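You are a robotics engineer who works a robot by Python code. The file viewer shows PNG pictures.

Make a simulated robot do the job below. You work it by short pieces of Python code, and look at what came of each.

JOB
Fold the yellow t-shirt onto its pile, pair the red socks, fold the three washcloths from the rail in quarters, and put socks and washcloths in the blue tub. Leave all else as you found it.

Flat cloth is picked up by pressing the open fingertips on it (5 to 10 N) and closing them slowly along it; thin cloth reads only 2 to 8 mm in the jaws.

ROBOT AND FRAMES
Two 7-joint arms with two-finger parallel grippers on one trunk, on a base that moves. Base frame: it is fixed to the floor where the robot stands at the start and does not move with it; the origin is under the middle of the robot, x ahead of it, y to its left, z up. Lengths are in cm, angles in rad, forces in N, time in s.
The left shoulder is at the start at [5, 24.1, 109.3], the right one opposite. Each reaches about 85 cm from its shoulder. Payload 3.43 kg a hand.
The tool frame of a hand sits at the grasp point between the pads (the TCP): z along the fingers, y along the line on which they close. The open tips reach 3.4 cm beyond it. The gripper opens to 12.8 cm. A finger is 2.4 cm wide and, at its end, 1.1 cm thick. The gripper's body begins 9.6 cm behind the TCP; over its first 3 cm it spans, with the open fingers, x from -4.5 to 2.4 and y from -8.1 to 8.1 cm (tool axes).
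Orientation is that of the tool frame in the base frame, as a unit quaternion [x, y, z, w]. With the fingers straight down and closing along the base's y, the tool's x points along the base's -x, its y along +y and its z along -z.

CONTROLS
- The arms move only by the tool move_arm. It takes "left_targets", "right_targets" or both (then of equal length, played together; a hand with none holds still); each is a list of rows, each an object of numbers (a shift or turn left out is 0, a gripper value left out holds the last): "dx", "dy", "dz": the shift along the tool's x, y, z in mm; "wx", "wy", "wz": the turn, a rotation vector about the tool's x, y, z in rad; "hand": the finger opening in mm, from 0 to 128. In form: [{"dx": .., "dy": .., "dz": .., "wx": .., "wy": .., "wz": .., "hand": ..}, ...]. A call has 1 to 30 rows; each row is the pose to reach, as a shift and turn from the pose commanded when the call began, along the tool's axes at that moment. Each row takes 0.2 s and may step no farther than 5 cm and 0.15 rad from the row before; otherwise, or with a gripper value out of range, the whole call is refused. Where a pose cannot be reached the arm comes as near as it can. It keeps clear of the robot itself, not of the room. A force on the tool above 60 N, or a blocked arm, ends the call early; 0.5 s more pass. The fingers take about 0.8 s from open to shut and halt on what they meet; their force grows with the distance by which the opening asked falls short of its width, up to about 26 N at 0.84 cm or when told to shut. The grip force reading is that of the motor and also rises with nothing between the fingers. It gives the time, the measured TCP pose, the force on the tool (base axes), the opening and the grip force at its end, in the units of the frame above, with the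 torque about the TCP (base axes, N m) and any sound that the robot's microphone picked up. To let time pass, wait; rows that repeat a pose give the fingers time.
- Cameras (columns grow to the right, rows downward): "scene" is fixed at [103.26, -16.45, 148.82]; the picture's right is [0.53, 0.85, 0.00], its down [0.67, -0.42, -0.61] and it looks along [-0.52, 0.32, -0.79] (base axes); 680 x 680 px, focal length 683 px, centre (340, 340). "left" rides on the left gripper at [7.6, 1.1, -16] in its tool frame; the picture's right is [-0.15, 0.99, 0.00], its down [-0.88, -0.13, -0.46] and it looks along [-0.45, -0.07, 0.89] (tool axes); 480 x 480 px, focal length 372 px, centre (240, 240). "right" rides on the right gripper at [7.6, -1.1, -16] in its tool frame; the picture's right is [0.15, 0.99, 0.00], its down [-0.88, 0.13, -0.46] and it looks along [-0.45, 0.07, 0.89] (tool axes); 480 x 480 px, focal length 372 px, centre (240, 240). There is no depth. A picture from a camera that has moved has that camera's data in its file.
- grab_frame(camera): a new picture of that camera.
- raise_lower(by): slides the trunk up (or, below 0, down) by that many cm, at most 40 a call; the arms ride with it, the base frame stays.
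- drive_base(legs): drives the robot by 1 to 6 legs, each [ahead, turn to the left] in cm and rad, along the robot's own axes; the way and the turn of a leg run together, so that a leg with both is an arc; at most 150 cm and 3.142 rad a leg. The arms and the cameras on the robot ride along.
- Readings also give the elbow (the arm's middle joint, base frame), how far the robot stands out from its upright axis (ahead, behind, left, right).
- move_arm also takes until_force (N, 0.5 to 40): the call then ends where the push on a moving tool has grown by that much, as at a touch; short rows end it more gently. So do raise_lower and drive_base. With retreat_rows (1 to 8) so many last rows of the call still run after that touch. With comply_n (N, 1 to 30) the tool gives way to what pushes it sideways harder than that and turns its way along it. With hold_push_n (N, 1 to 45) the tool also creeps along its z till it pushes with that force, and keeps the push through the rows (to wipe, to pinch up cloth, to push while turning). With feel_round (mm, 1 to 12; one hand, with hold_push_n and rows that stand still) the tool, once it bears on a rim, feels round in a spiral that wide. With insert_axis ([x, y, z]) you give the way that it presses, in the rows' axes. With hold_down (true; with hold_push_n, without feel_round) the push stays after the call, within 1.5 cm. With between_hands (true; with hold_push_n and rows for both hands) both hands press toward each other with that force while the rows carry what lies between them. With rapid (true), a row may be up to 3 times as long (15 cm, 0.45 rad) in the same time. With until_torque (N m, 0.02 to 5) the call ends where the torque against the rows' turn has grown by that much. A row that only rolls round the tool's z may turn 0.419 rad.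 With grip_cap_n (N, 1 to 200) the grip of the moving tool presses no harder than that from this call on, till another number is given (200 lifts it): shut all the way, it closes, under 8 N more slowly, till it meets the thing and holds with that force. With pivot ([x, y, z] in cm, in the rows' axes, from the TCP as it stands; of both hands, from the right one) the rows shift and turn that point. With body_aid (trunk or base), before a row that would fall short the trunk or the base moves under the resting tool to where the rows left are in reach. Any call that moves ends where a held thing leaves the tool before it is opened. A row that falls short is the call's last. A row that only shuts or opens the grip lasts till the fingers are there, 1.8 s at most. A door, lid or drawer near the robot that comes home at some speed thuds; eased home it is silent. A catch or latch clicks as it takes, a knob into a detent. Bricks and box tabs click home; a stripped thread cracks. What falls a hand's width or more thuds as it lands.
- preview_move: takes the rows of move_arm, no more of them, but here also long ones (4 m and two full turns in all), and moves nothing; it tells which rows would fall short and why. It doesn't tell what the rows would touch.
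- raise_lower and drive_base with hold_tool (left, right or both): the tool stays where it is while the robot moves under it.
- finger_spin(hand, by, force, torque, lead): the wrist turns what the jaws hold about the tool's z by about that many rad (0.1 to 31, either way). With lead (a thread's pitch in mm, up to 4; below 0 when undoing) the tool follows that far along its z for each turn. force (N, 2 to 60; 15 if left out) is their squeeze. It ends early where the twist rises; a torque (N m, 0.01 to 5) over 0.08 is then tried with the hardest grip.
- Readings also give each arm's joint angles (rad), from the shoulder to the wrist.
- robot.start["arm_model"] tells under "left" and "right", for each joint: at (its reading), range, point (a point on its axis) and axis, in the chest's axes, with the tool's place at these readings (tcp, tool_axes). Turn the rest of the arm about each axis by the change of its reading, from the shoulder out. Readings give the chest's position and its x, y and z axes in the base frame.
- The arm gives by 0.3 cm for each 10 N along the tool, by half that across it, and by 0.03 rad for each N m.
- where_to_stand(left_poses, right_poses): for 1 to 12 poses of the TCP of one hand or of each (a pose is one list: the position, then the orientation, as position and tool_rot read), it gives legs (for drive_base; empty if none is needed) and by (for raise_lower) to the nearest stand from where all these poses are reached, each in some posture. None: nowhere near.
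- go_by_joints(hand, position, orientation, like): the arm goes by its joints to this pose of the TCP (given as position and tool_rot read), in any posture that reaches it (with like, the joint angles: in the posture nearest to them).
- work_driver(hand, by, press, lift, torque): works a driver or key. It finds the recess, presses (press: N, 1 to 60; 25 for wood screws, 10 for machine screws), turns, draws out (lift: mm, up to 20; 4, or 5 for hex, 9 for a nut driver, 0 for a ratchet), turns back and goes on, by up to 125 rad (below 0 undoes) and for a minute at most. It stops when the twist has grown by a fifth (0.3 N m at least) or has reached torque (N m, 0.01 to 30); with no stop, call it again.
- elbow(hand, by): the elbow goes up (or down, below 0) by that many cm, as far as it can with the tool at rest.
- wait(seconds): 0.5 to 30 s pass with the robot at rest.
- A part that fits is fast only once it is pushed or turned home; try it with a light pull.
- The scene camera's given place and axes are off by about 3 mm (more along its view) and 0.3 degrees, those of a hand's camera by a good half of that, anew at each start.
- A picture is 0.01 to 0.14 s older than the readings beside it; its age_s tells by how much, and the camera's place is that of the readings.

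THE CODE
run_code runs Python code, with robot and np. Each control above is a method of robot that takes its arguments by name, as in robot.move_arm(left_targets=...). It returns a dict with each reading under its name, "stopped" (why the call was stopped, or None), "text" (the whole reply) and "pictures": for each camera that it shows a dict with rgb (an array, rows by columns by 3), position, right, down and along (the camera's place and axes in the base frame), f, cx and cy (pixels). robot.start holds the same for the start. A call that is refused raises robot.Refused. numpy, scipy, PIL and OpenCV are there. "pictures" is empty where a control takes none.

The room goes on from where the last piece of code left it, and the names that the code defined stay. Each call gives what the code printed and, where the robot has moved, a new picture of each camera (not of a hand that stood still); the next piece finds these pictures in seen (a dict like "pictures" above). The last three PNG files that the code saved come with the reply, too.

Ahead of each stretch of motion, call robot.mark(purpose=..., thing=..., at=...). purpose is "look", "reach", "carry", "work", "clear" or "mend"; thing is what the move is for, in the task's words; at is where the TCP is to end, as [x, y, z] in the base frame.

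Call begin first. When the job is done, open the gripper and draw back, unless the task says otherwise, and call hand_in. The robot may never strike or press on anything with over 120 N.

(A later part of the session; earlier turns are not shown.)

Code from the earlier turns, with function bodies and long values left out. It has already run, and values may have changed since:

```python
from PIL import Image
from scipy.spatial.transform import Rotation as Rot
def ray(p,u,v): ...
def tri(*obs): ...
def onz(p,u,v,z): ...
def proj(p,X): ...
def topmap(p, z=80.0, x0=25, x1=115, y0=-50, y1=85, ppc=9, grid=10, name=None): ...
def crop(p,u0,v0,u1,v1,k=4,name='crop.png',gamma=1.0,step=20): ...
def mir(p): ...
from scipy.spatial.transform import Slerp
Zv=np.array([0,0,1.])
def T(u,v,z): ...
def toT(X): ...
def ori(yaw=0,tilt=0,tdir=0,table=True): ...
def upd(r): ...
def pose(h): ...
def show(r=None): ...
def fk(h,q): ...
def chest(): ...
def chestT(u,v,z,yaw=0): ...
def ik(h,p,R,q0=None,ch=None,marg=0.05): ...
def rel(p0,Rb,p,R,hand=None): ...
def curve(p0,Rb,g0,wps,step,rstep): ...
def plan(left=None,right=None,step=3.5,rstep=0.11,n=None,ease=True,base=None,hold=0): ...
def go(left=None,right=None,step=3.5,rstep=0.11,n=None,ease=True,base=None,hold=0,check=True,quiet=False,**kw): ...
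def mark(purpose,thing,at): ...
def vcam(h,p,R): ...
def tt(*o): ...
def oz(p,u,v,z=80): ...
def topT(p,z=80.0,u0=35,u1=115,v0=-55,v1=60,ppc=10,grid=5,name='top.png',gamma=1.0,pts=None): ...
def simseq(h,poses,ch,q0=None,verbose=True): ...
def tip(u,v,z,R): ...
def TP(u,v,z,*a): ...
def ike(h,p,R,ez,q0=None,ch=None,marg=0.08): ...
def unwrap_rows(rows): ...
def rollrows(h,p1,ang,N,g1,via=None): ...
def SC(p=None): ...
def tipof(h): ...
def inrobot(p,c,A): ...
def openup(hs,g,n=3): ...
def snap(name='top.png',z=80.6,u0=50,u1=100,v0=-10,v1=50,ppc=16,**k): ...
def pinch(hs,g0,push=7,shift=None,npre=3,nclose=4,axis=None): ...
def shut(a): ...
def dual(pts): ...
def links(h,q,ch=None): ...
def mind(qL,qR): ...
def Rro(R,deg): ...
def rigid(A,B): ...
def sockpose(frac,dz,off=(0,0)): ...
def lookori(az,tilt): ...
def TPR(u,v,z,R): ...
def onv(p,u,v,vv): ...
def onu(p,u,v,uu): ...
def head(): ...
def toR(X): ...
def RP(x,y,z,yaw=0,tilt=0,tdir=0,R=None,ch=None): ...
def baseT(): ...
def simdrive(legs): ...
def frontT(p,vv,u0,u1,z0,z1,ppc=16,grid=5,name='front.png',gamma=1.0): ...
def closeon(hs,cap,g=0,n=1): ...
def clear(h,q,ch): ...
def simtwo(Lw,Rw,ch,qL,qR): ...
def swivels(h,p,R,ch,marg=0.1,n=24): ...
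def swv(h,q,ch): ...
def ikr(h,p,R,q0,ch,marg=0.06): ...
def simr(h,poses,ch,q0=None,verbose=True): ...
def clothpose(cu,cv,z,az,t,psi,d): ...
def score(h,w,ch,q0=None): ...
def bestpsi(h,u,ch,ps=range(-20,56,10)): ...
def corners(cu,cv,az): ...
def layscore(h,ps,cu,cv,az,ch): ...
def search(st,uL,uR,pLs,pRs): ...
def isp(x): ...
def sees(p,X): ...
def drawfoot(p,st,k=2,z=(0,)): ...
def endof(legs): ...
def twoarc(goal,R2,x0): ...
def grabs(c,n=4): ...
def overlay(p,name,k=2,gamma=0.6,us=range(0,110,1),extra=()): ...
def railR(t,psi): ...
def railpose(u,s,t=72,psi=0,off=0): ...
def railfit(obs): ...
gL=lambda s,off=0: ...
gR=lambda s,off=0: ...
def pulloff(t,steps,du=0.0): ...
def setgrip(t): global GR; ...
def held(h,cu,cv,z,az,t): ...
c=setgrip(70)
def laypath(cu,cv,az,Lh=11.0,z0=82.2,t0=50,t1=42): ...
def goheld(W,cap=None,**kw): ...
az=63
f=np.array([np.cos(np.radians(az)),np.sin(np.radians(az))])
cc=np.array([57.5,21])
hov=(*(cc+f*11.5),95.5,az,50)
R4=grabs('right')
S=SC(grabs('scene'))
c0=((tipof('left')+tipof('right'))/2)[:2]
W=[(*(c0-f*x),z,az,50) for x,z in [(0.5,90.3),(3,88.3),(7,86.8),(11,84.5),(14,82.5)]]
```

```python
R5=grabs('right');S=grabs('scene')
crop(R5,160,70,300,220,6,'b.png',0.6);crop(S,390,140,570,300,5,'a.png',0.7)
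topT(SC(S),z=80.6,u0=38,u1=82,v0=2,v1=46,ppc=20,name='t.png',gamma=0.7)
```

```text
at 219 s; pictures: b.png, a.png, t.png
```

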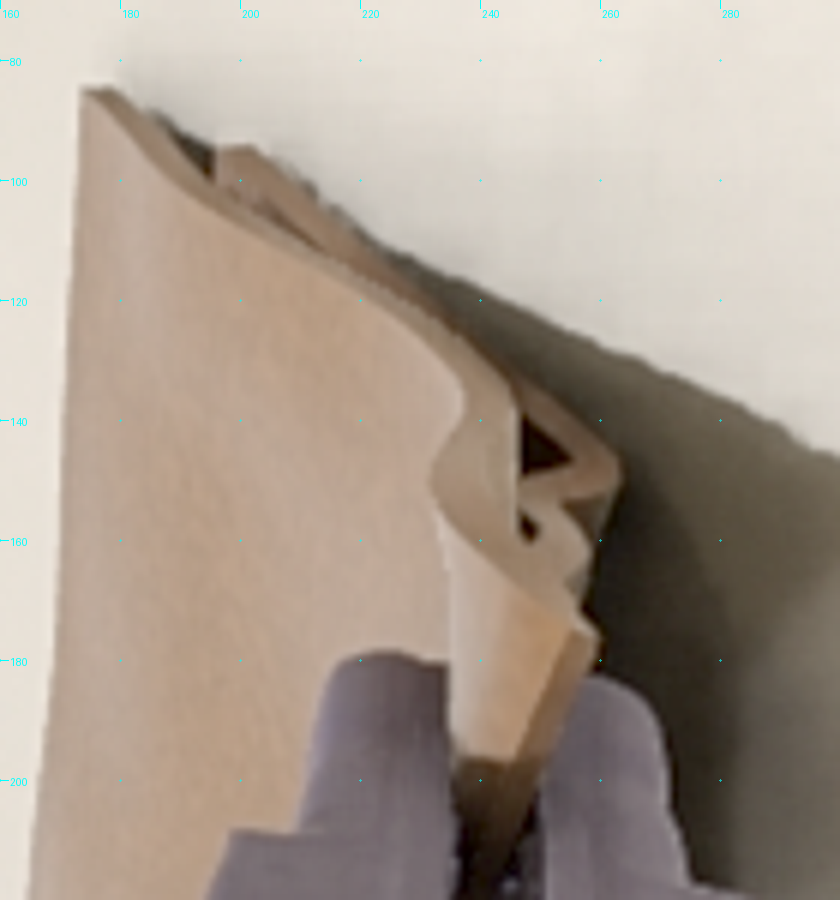

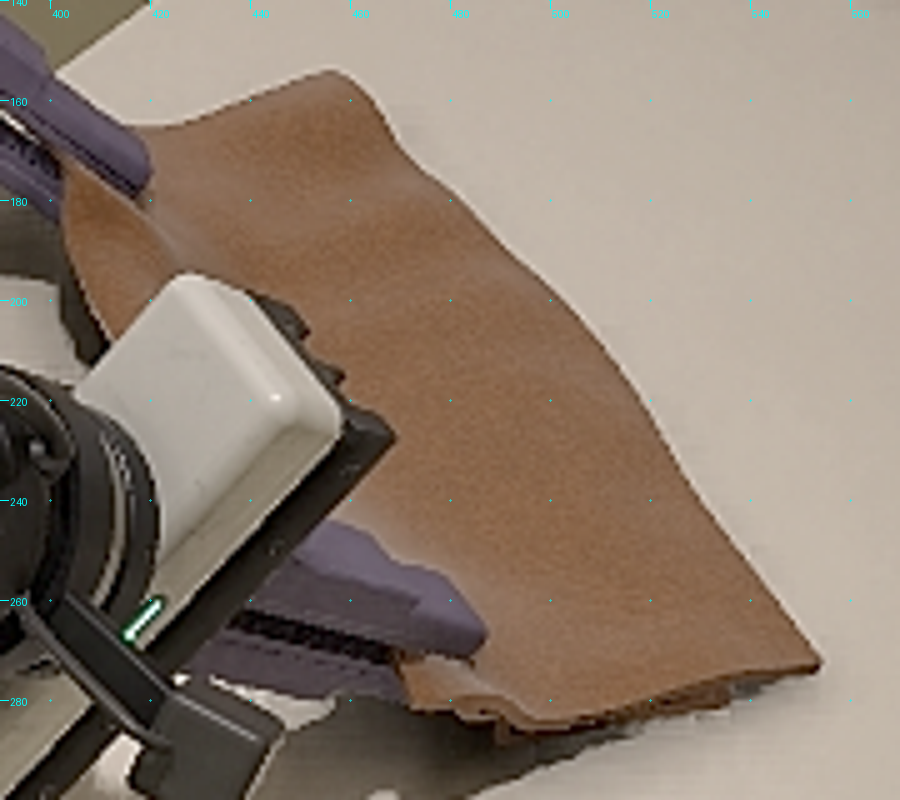

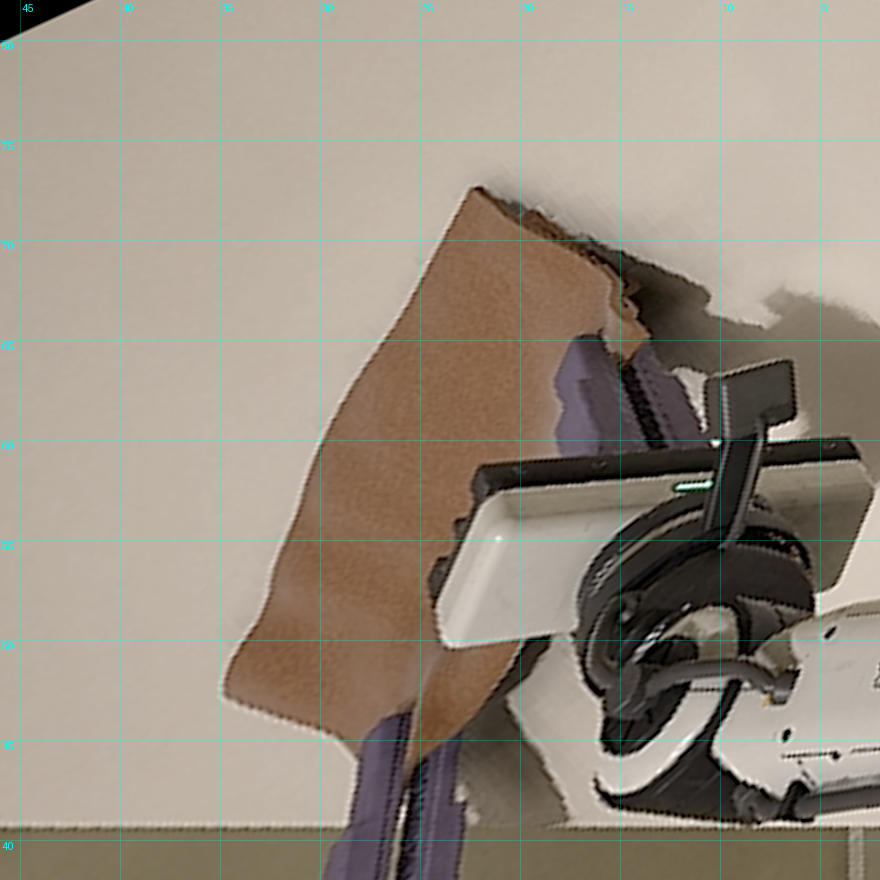

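```python
c1=((tipof('left')+tipof('right'))/2)
W=[(c1[0]-0.2,c1[1]-1.6,82.7,az,52),(c1[0]-0.4,c1[1]-3.2,82.5,az,54)]
mark('work','brown washcloth',held('right',*W[-1])[0])
r=goheld(W,step=1.5)
R5=grabs('right');S=grabs('scene')
crop(R5,160,70,300,220,6,'b.png',0.6)
topT(SC(S),z=80.6,u0=38,u1=82,v0=-2,v1=42,ppc=20,name='t.png',gamma=0.7)
```

```text
left T [44.7  18.45 84.25] z-axis [ 0.71  0.47 -0.52] y-axis [-0.26 -0.52 -0.81] F [ 0.2 -2.   0.7] grip 0.7 10.8 elbowT [  2.  20. 103.] q [1.375, 0.106, -1.805, 1.777, -2.868, 1.068, 0.229]
right T [64.13  8.24 84.47] z-axis [ 0.21  0.79 -0.58] y-axis [-0.27 -0.52 -0.81] F [1.1 0.7 1. ] grip 0.53 26.5 elbowT [ 65. -38. 109.] q [1.382, 1.639, -1.843, 2.255, 0.309, -0.548, -0.209]
t 220.7 base [17.97, -17.3, 1.485] chest [17.98, -17.44, 109.65] [ 12.3 -21.8 109.6]
at 221 s; pictures: scene, right, left, b.png, t.png
```

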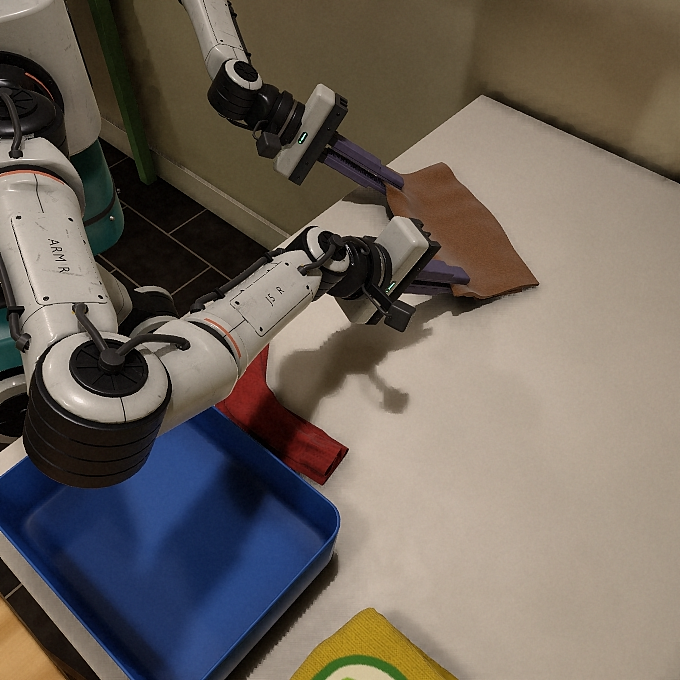

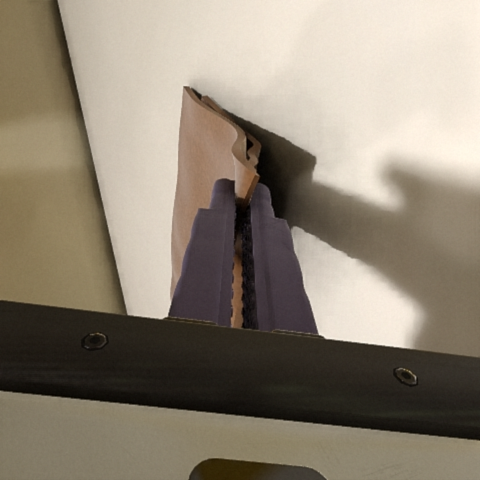

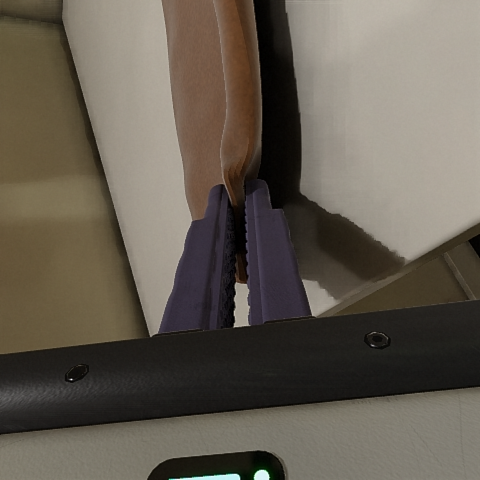

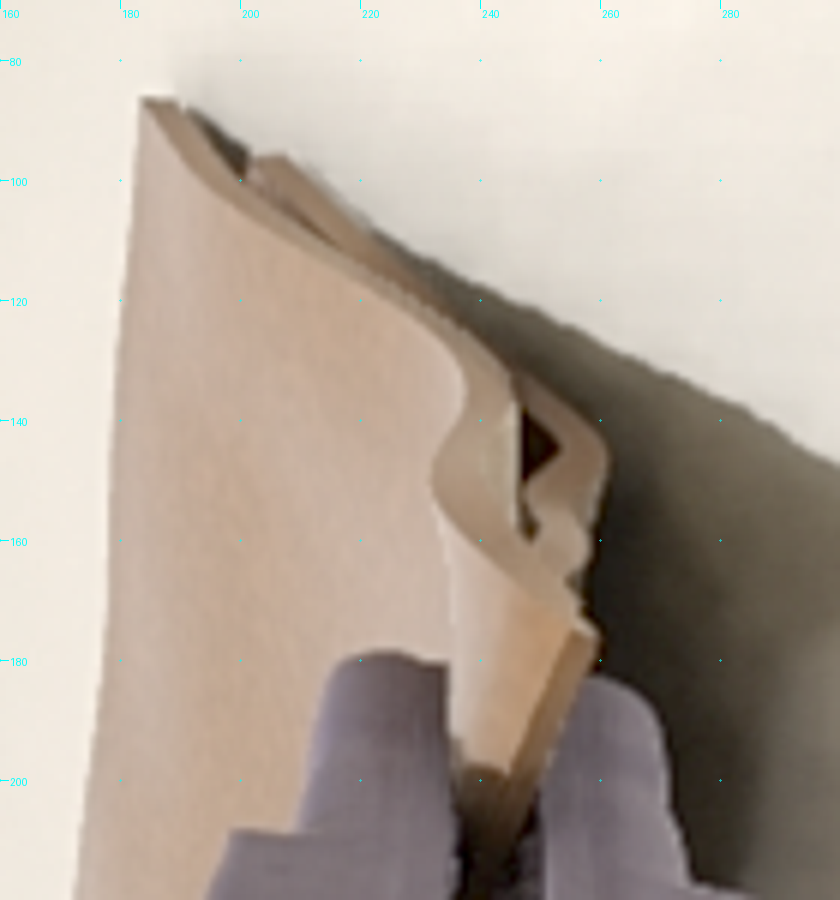

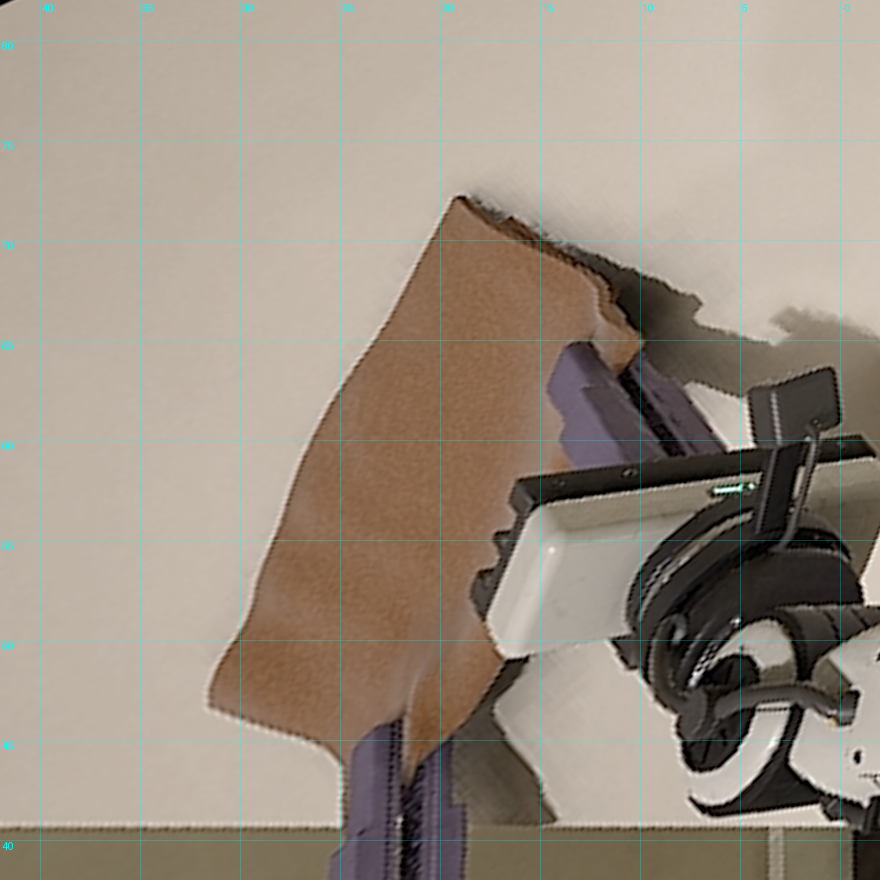

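```python
def back(h,d,up=0,R=None):
    p,R0_=pose(h);z=R0_.apply([0,0,1]);tp=p+z*3.4-z*d+Zv*up;R=R or R0_;return tp-R.apply([0,0,3.4]),R
RL=pose('left')[1];RR=pose('right')[1]
wl=railpose(44,-7,70,33)
sl=Slerp([0,1],Rot.concatenate([RL,wl[1]]));cen=(58,20.5);hr=TP(cen[0],cen[1],88,63);sr=Slerp([0,1],Rot.concatenate([RR,hr[1]]))
Lw=[back('left',3.2,-0.8,Rot.from_rotvec([0,0,-0.05])*RL)+(26,),TPR(42,20,93,sl(0.2))+(35,),wl+(55,)]
Rw=[back('right',3.2,-0.8)+(26,),TPR(62,9.5,89,sr(0.3))+(35,),hr+(42,)]
ch=chest();simr('left',Lw,ch);simr('right',Rw,ch)
a=plan(Lw,Rw);print(robot.preview_move(**a)['text'][:300])
```

```text
l [45. 19. 83.] err 0.50 elb [  4.  20. 115.] wristR [31. -2. 98.] d39 wall 34 rail 26 q [ 1.8  0.  -2.1  1.9 -2.8  0.9  0.7] lim j5 0.06
l [42. 20. 93.] err 0.00 elb [ -2.  21. 104.] wristR [ 29.  -0. 106.] d35 wall 32 rail 29 q [ 1.4  0.2 -1.5  2.1 -2.8  1.4  0. ] lim j5 0.08
l [ 39.  38. 122.] err 0.00 elb [ -5.  19. 124.] wristR [ 41.   3. 130.] d46 wall 32 rail 25 q [ 2.1  0.3 -1.5  1.5 -2.3  1.2 -0.1] lim j5 0.59
r [64.  8. 84.] err 0.00 elb [ 64. -40. 111.] wristR [ 25. -40.  99.] d28 wall 66 rail 60 q [ 1.   1.7 -1.5  2.3  0.3 -0.5 -0.1] lim j4 0.18
r [62. 10. 89.] err 0.00 elb [ 67. -32. 109.] wristR [ 30. -32. 109.] d26 wall 60 rail 52 q [ 1.5  1.5 -1.5  2.4  0.9 -1.3  0. ] lim j4 0.12
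r [58. 20. 88.] err 0.00 elb [ 63.  -9. 112.] wristR [ 56. -27. 115.] d51 wall 34 rail 25 q [ 1.6  0.7 -1.5  1.3  1.6 -1.7  0.7] lim j6 0.33
every row is in reach
at 221 s; pictures: scene
```

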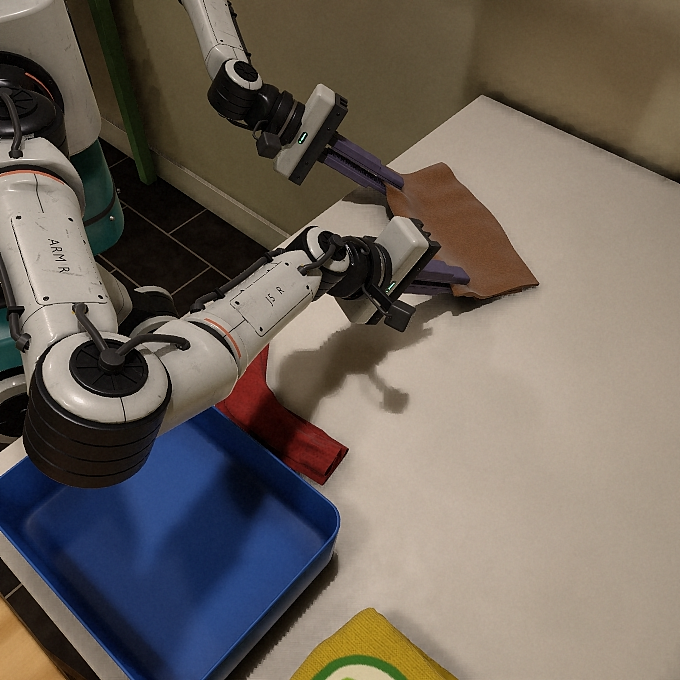

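```python
mark('clear','brown washcloth',hr[0])
openup(['left','right'],24,2)
r=go(Lw,Rw,step=3.5,rstep=0.12)
```

```text
left T [ 37.79  35.68 123.35] z-axis [ 0.55  0.78 -0.29] y-axis [-0.   -0.35 -0.94] F [-0.  -2.9  0.1] grip 5.6 0.0 elbowT [ -4.  20. 122.] q [1.977, 0.265, -1.422, 1.538, -2.323, 1.234, -0.199]
right T [57.97 20.44 91.46] z-axis [ 0.  0. -1.] y-axis [-0.89  0.46  0.  ] F [-1.9 -1.   1. ] grip 4.23 0.0 elbowT [ 63.  -9. 111.] q [1.607, 0.684, -1.454, 1.283, 1.555, -1.709, 0.7]
t 226.9 base [17.97, -17.3, 1.485] chest [17.98, -17.44, 109.63] [ 12.3 -21.8 109.6]
at 227 s; pictures: scene, right, left
```

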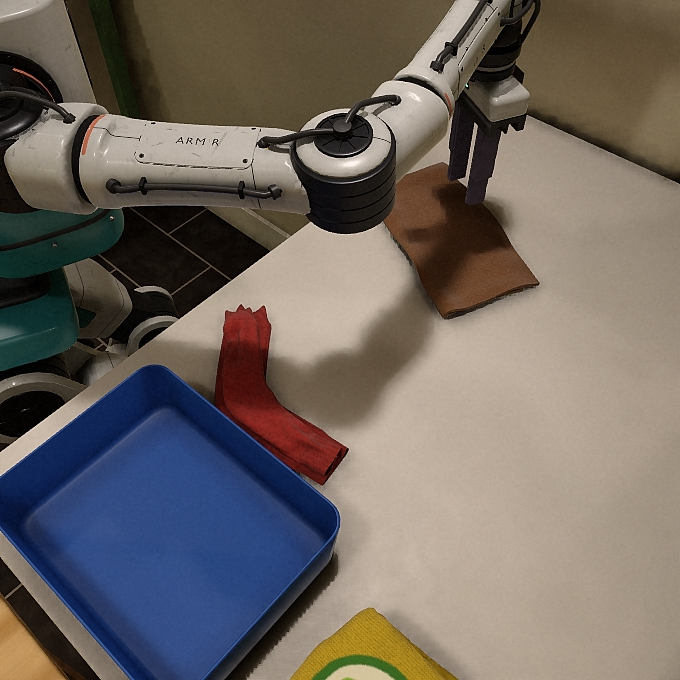

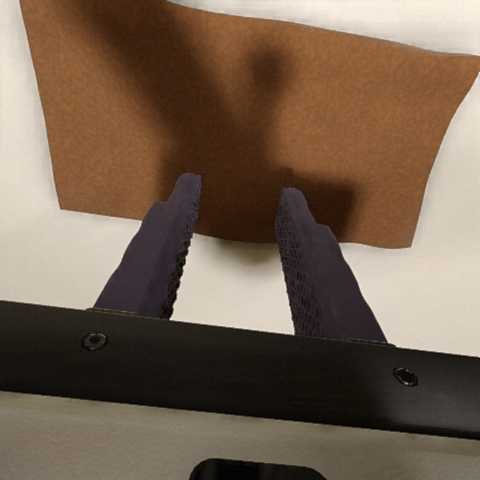

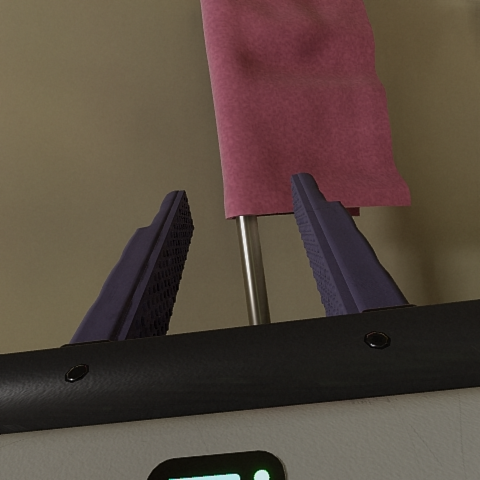

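```python
R6=grabs('right');S=grabs('scene')
A_=topT(SC(S),z=80.8,u0=38,u1=78,v0=0,v1=38,ppc=18,name=None,gamma=0.7);B_=topT(R6,z=80.8,u0=38,u1=78,v0=0,v1=38,ppc=18,name=None,gamma=0.7)
Image.fromarray(np.hstack([np.array(A_),np.array(B_)])).save('t.png');crop(S,400,240,560,330,6,'a.png',0.7)
print([oz(R6,x,y,80.8) for x,y in[(60,209),(411,247),(480,57)]],[oz(SC(S),x,y,80.8) for x,y in[(443,163),(539,284),(443,316)]])
```

```text
[array([72.1, 19. , 80.8]), array([47. , 31.1, 80.8]), array([41.2, 18.5, 80.8])] [array([47.1, 31.3, 80.8]), array([72.2, 19. , 80.8]), array([65.9,  5.8, 80.8])]
at 227 s; pictures: t.png, a.png
```

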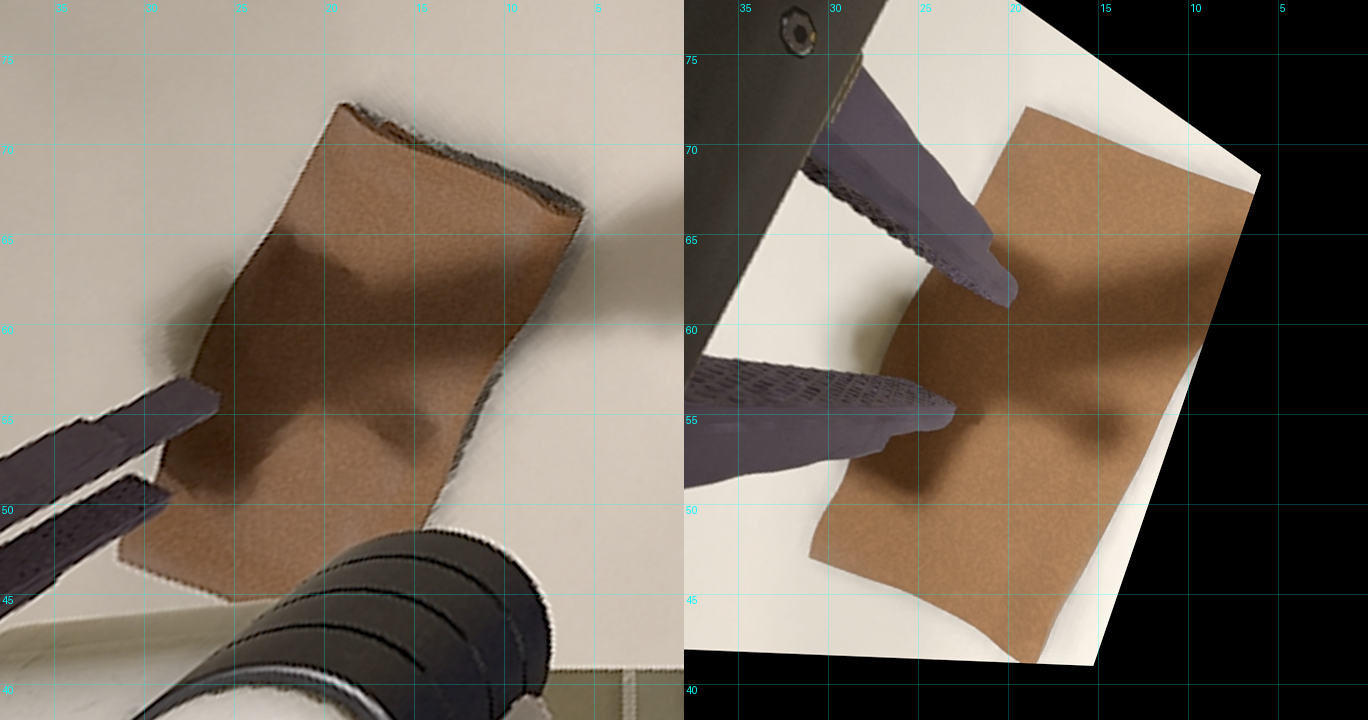

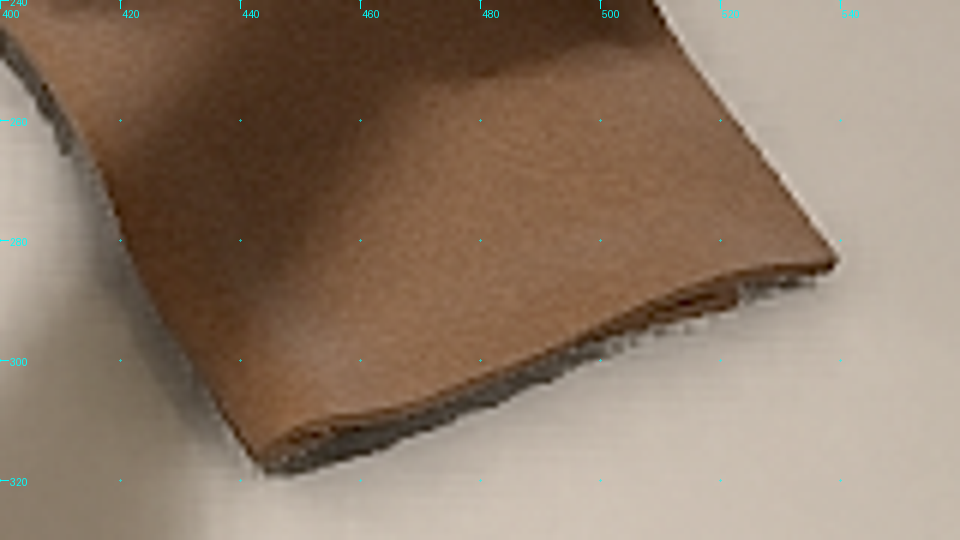

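```python
w=TP(56.55,18.3,81.3,63.5)
mark('reach','brown washcloth',w[0])
r=go(right=[TP(56.6,18.4,83.5,63.5)+(44,),w+(44,)],step=2.5,quiet=True)
mark('work','brown washcloth',w[0])
r=pinch(['right'],44,push=8)
```

```text
left T [ 37.72  35.63 123.4 ] z-axis [ 0.55  0.78 -0.29] y-axis [-0.   -0.35 -0.94] F [-0.1 -2.7 -0.1] grip 5.6 0.1 elbowT [ -4.  20. 122.] q [1.979, 0.265, -1.421, 1.536, -2.323, 1.234, -0.201]
right T [56.57 18.41 84.13] z-axis [-0.  0. -1.] y-axis [-0.9   0.44  0.  ] F [-1.4 -1.2  8.8] grip 0.94 25.9 elbowT [ 64. -11. 108.] q [1.491, 0.75, -1.506, 1.429, 1.511, -1.567, 0.759]
t 231.1 base [17.97, -17.3, 1.485] chest [17.95, -17.5, 109.55] [ 12.3 -21.9 109.6]
{'right': array([56.57, 18.42, 80.73])}
at 231 s; pictures: scene, right
```

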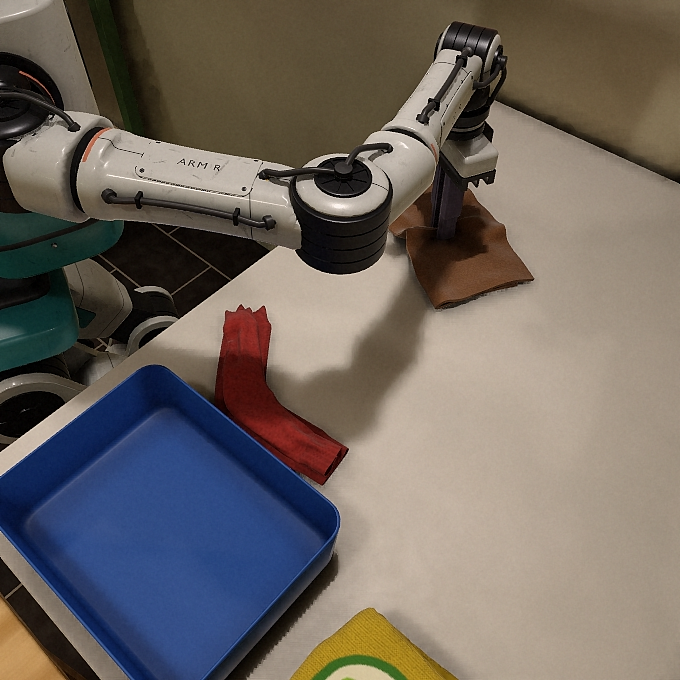

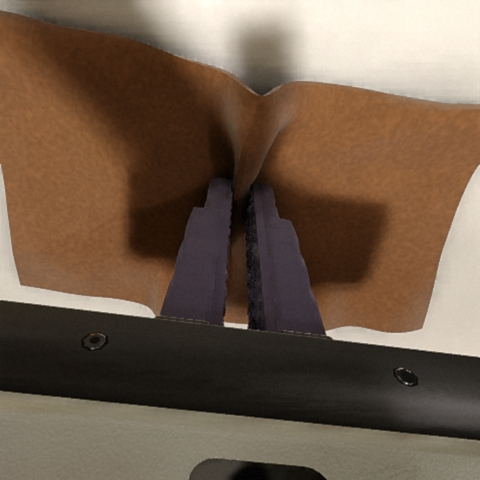

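```python
def go1(h,W,cap=None,**kw):
    a=shut(plan(**{h:W},**kw));t=robot.preview_move(**a)['text']
    if 'every row is in reach' not in t: raise Exception(t)
    r=upd(robot.move_arm(**a,**({} if cap is None else dict(grip_cap_n=cap))));show(r);print(tipof(h).round(2));return r
W=[TP(56.6,18.4,88,63.5),TP(58,18,95,65,3,-20),TP(74,12,98,78,22,-10),TP(91,8,96,90,40,0)]
q=simr('right',W+[TP(91,8,91,90,45,0),TP(78,8,82.7,90,50,0),TP(74,8,85,90,50,0)],chest())
mark('work','brown washcloth',W[-1][0])
r=go1('right',W,step=3.2)
```

```text
r [57. 18. 88.] err 0.00 elb [ 63. -11. 112.] wristR [ 54. -27. 115.] d49 wall 36 rail 27 q [ 1.6  0.7 -1.5  1.4  1.6 -1.7  0.8] lim j6 0.32
r [58. 18. 95.] err 0.00 elb [ 63. -10. 115.] wristR [ 54. -27. 122.] d50 wall 36 rail 26 q [ 1.8  0.7 -1.5  1.3  1.6 -1.8  0.7] lim j6 0.18
r [74. 12. 98.] err 0.00 elb [ 65. -15. 115.] wristR [ 52. -35. 123.] d50 wall 37 rail 28 q [ 1.8  0.9 -1.5  1.3  1.3 -1.9  0.2] lim j6 0.08
r [91.  8. 96.] err 0.00 elb [ 67. -21. 112.] wristR [ 50. -46. 117.] d51 wall 42 rail 33 q [ 1.7  1.1 -1.5  1.3  0.9 -1.6 -0.2] lim j6 0.41
r [91.  8. 91.] err 0.00 elb [ 67. -22. 109.] wristR [ 50. -45. 110.] d49 wall 46 rail 37 q [ 1.5  1.1 -1.5  1.4  0.8 -1.5 -0.1] lim j6 0.48
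r [78.  8. 83.] err 0.00 elb [ 67. -20. 105.] wristR [ 44. -31. 100.] d41 wall 46 rail 39 q [ 1.3  1.1 -1.5  1.8  0.6 -1.8  0.4] lim j6 0.25
r [74.  8. 85.] err 0.00 elb [ 66. -19. 106.] wristR [ 43. -27. 102.] d39 wall 46 rail 41 q [ 1.3  1.  -1.5  1.9  0.6 -1.9  0.4] lim j6 0.11
left T [ 37.73  35.64 123.33] z-axis [ 0.55  0.78 -0.29] y-axis [-0.   -0.35 -0.94] F [ 0.9 -2.7  1.1] grip 5.6 0.1 elbowT [ -4.  20. 122.] q [1.977, 0.267, -1.422, 1.541, -2.323, 1.236, -0.197]
right T [88.77  7.8  98.31] z-axis [ 0.65 -0.01 -0.76] y-axis [-0.76  0.   -0.65] F [-0.3 -0.7  2.1] grip 0.77 21.5 elbowT [ 67. -21. 114.] q [1.901, 1.084, -1.843, 1.319, 1.018, -1.524, -0.152]
t 234.9 base [17.97, -17.3, 1.485] chest [17.99, -17.44, 109.59] [ 12.3 -21.8 109.6]
[90.97  7.77 95.72]
at 235 s; pictures: scene, right
```

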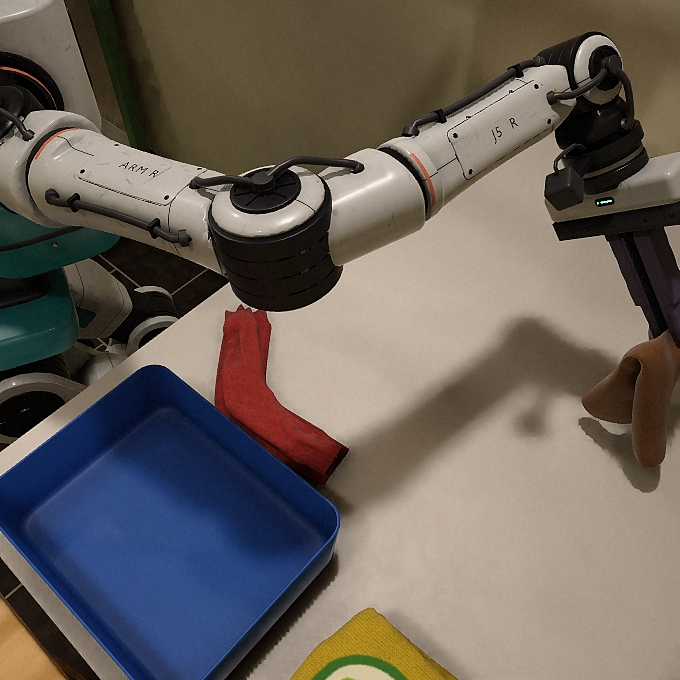

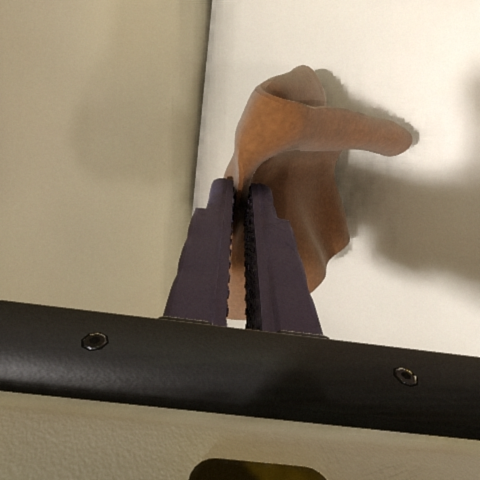

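```python
R7=grabs('right');S=grabs('scene')
crop(R7,190,50,430,330,4,'b.png',0.6);crop(S,560,300,680,500,5,'a.png',0.6)
print(tt((R7,412,140),(SC(S),584,404)),tt((R7,312,70),(SC(S),650,465)))
```

```text
(array([86.6,  3.8, 83.5]), array([0.15, 0.15])) (array([95.3,  0.9, 84.2]), array([0.52, 0.52]))
at 236 s; pictures: b.png, a.png
```

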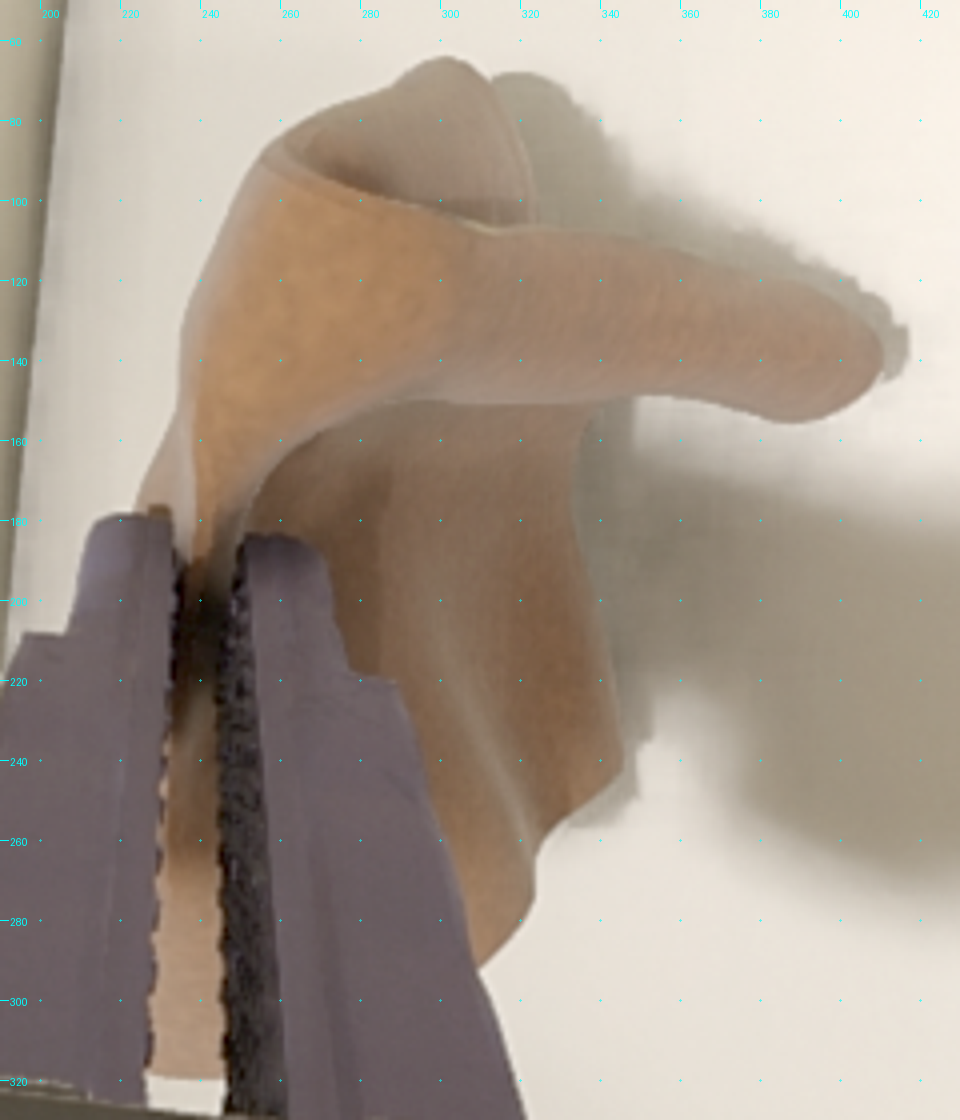

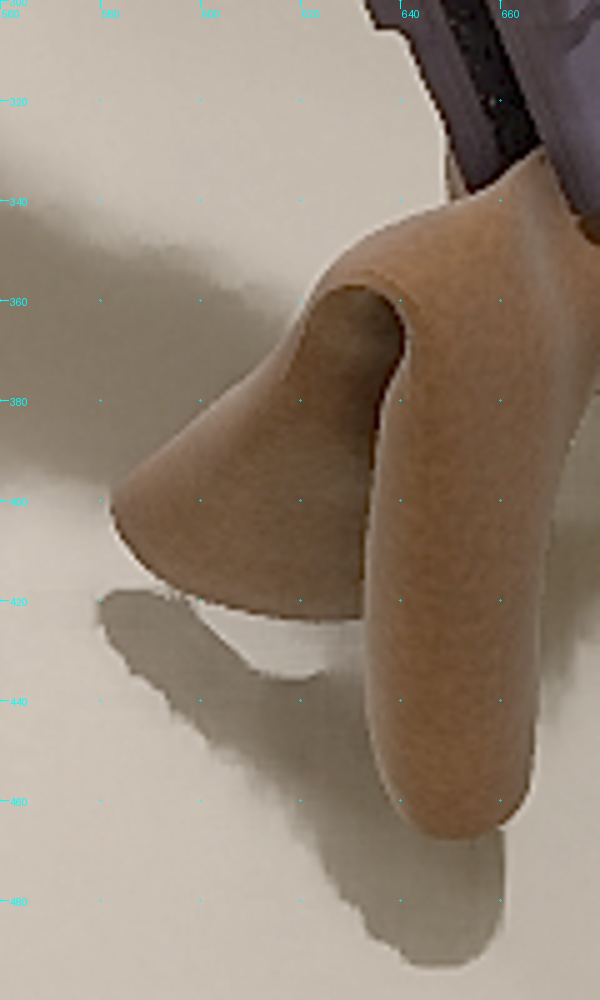

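```python
W=[TP(u,7.8,z,90,t,0) for u,z,t in [(92.5,92.6,44),(90.5,91.3,47),(86.5,90,49),(82.5,87.8,50),(78.8,85,50),(75.5,82.8,50)]]
mark('work','brown washcloth',W[-1][0])
r=go1('right',W,step=2.0)
R7=grabs('right');S=grabs('scene')
crop(R7,130,50,370,330,4,'b.png',0.6);crop(S,480,260,680,480,5,'a.png',0.6)
```

```text
left T [ 37.74  35.62 123.32] z-axis [ 0.55  0.78 -0.29] y-axis [-0.   -0.35 -0.94] F [-0.2 -2.9  1.5] grip 5.6 0.2 elbowT [ -4.  20. 122.] q [1.991, 0.269, -1.436, 1.539, -2.313, 1.227, -0.19]
right T [72.84  7.72 85.08] z-axis [ 0.76  0.01 -0.65] y-axis [-0.65 -0.01 -0.76] F [ 0.4 -1.2  1.8] grip 0.77 21.0 elbowT [ 67. -18. 110.] q [1.637, 1.007, -1.951, 1.876, 0.759, -1.707, 0.562]
t 239.7 base [17.97, -17.3, 1.485] chest [17.99, -17.44, 109.54] [ 12.3 -21.8 109.5]
[75.43  7.74 82.87]
at 240 s; pictures: scene, right, b.png, a.png
```

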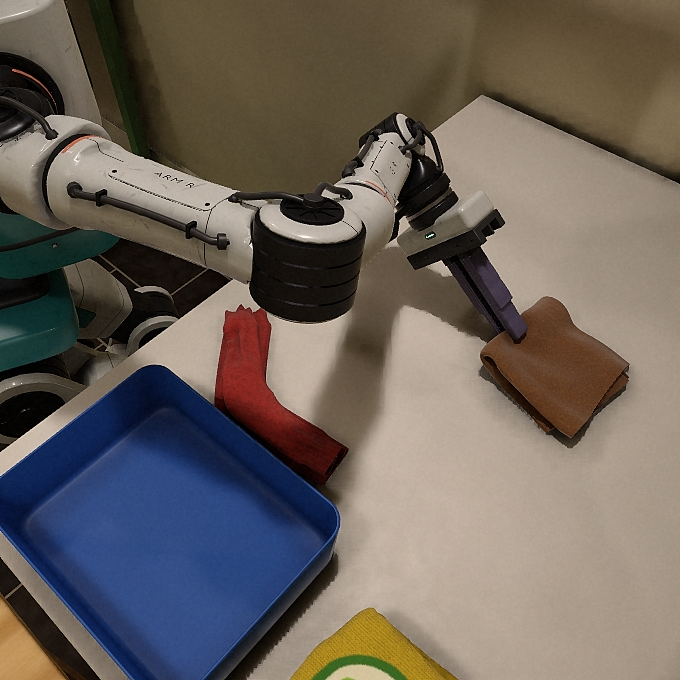

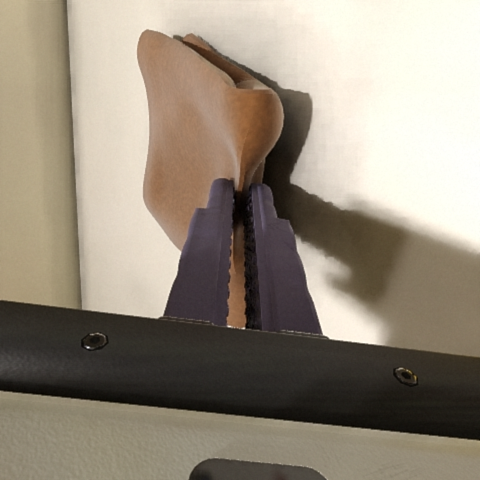

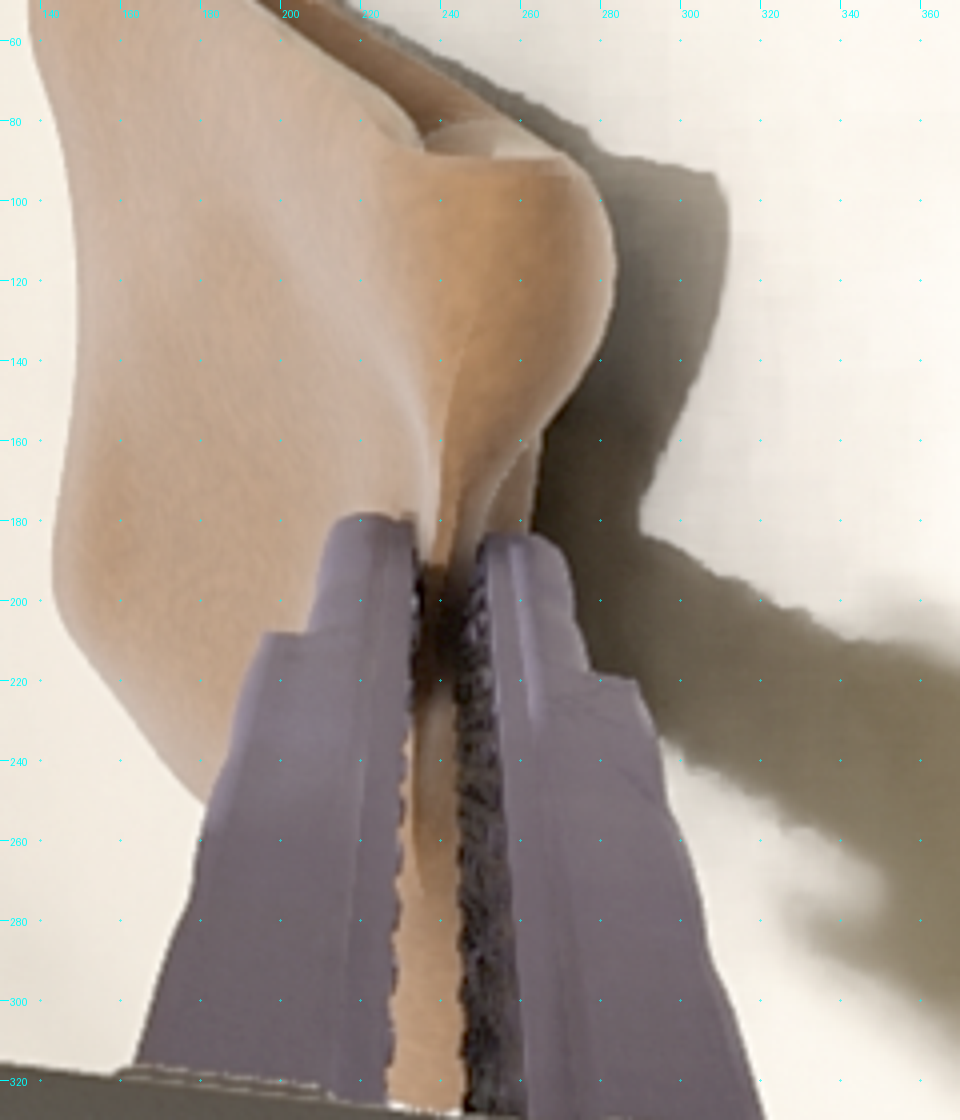

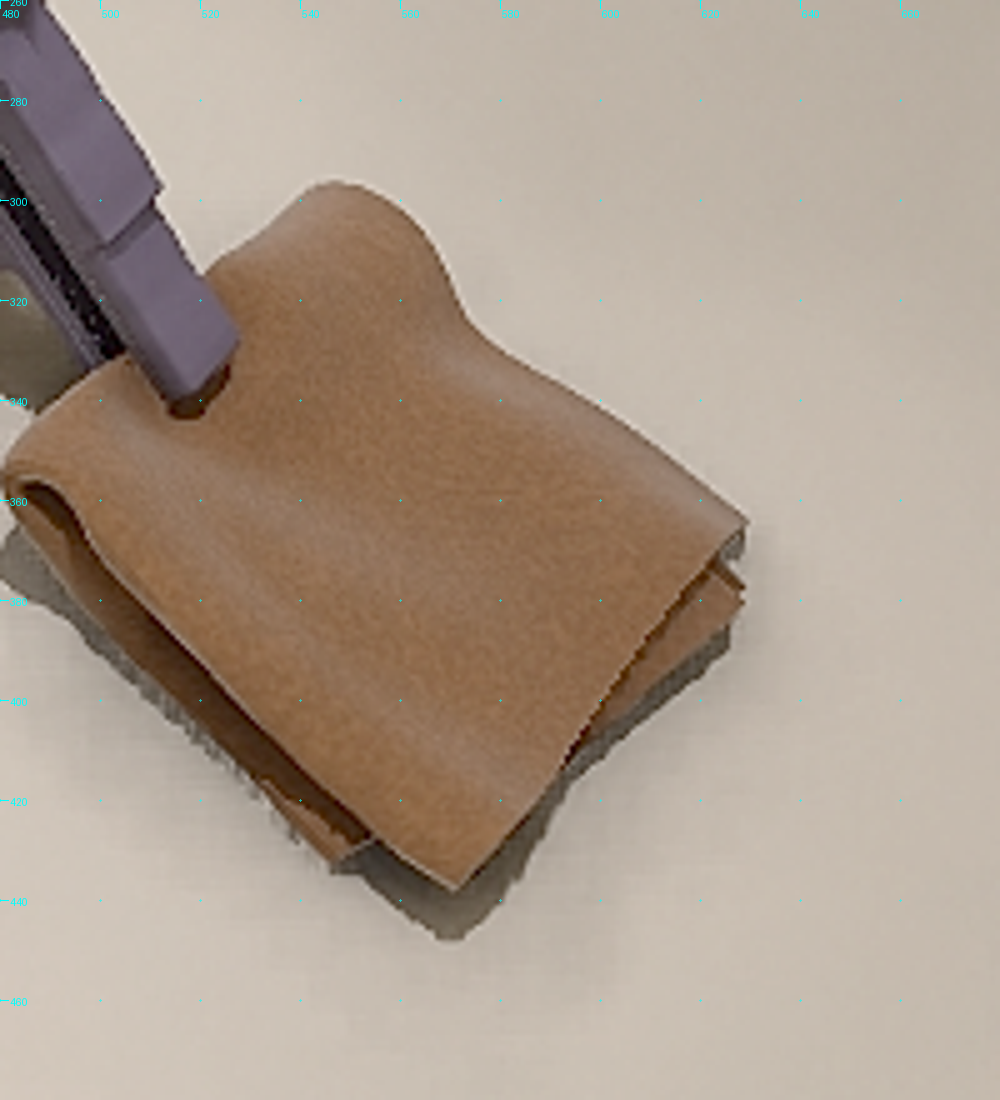

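```python
mark('clear','brown washcloth',TP(73,12,94,100,35,10)[0])
openup(['right'],26,2)
r=go(right=[TP(72.5,7.8,84.2,90,44,0)+(30,),TP(71,9,88,94,38,5)+(36,),TP(73,14,95,104,32,20)+(45,)],step=3)
R8=grabs('right');S=grabs('scene')
crop(S,450,260,670,480,5,'a.png',0.6);topT(SC(S),z=81.5,u0=66,u1=100,v0=-8,v1=26,ppc=24,name='t.png',gamma=0.7)
```

```text
left T [ 37.72  35.64 123.31] z-axis [ 0.55  0.78 -0.29] y-axis [-0.   -0.35 -0.94] F [-0.5 -2.7  0.6] grip 5.6 0.0 elbowT [ -4.  20. 122.] q [1.988, 0.269, -1.438, 1.543, -2.316, 1.227, -0.187]
right T [71.34 13.49 97.87] z-axis [ 0.5   0.17 -0.85] y-axis [-0.83 -0.19 -0.52] F [-0.2 -0.3  1.9] grip 4.48 0.2 elbowT [ 67. -20. 114.] q [1.862, 1.033, -1.695, 1.71, 1.182, -1.641, 0.009]
t 242.6 base [17.97, -17.3, 1.485] chest [17.98, -17.44, 109.67] [ 12.3 -21.8 109.7]
at 243 s; pictures: scene, right, a.png, t.png
```

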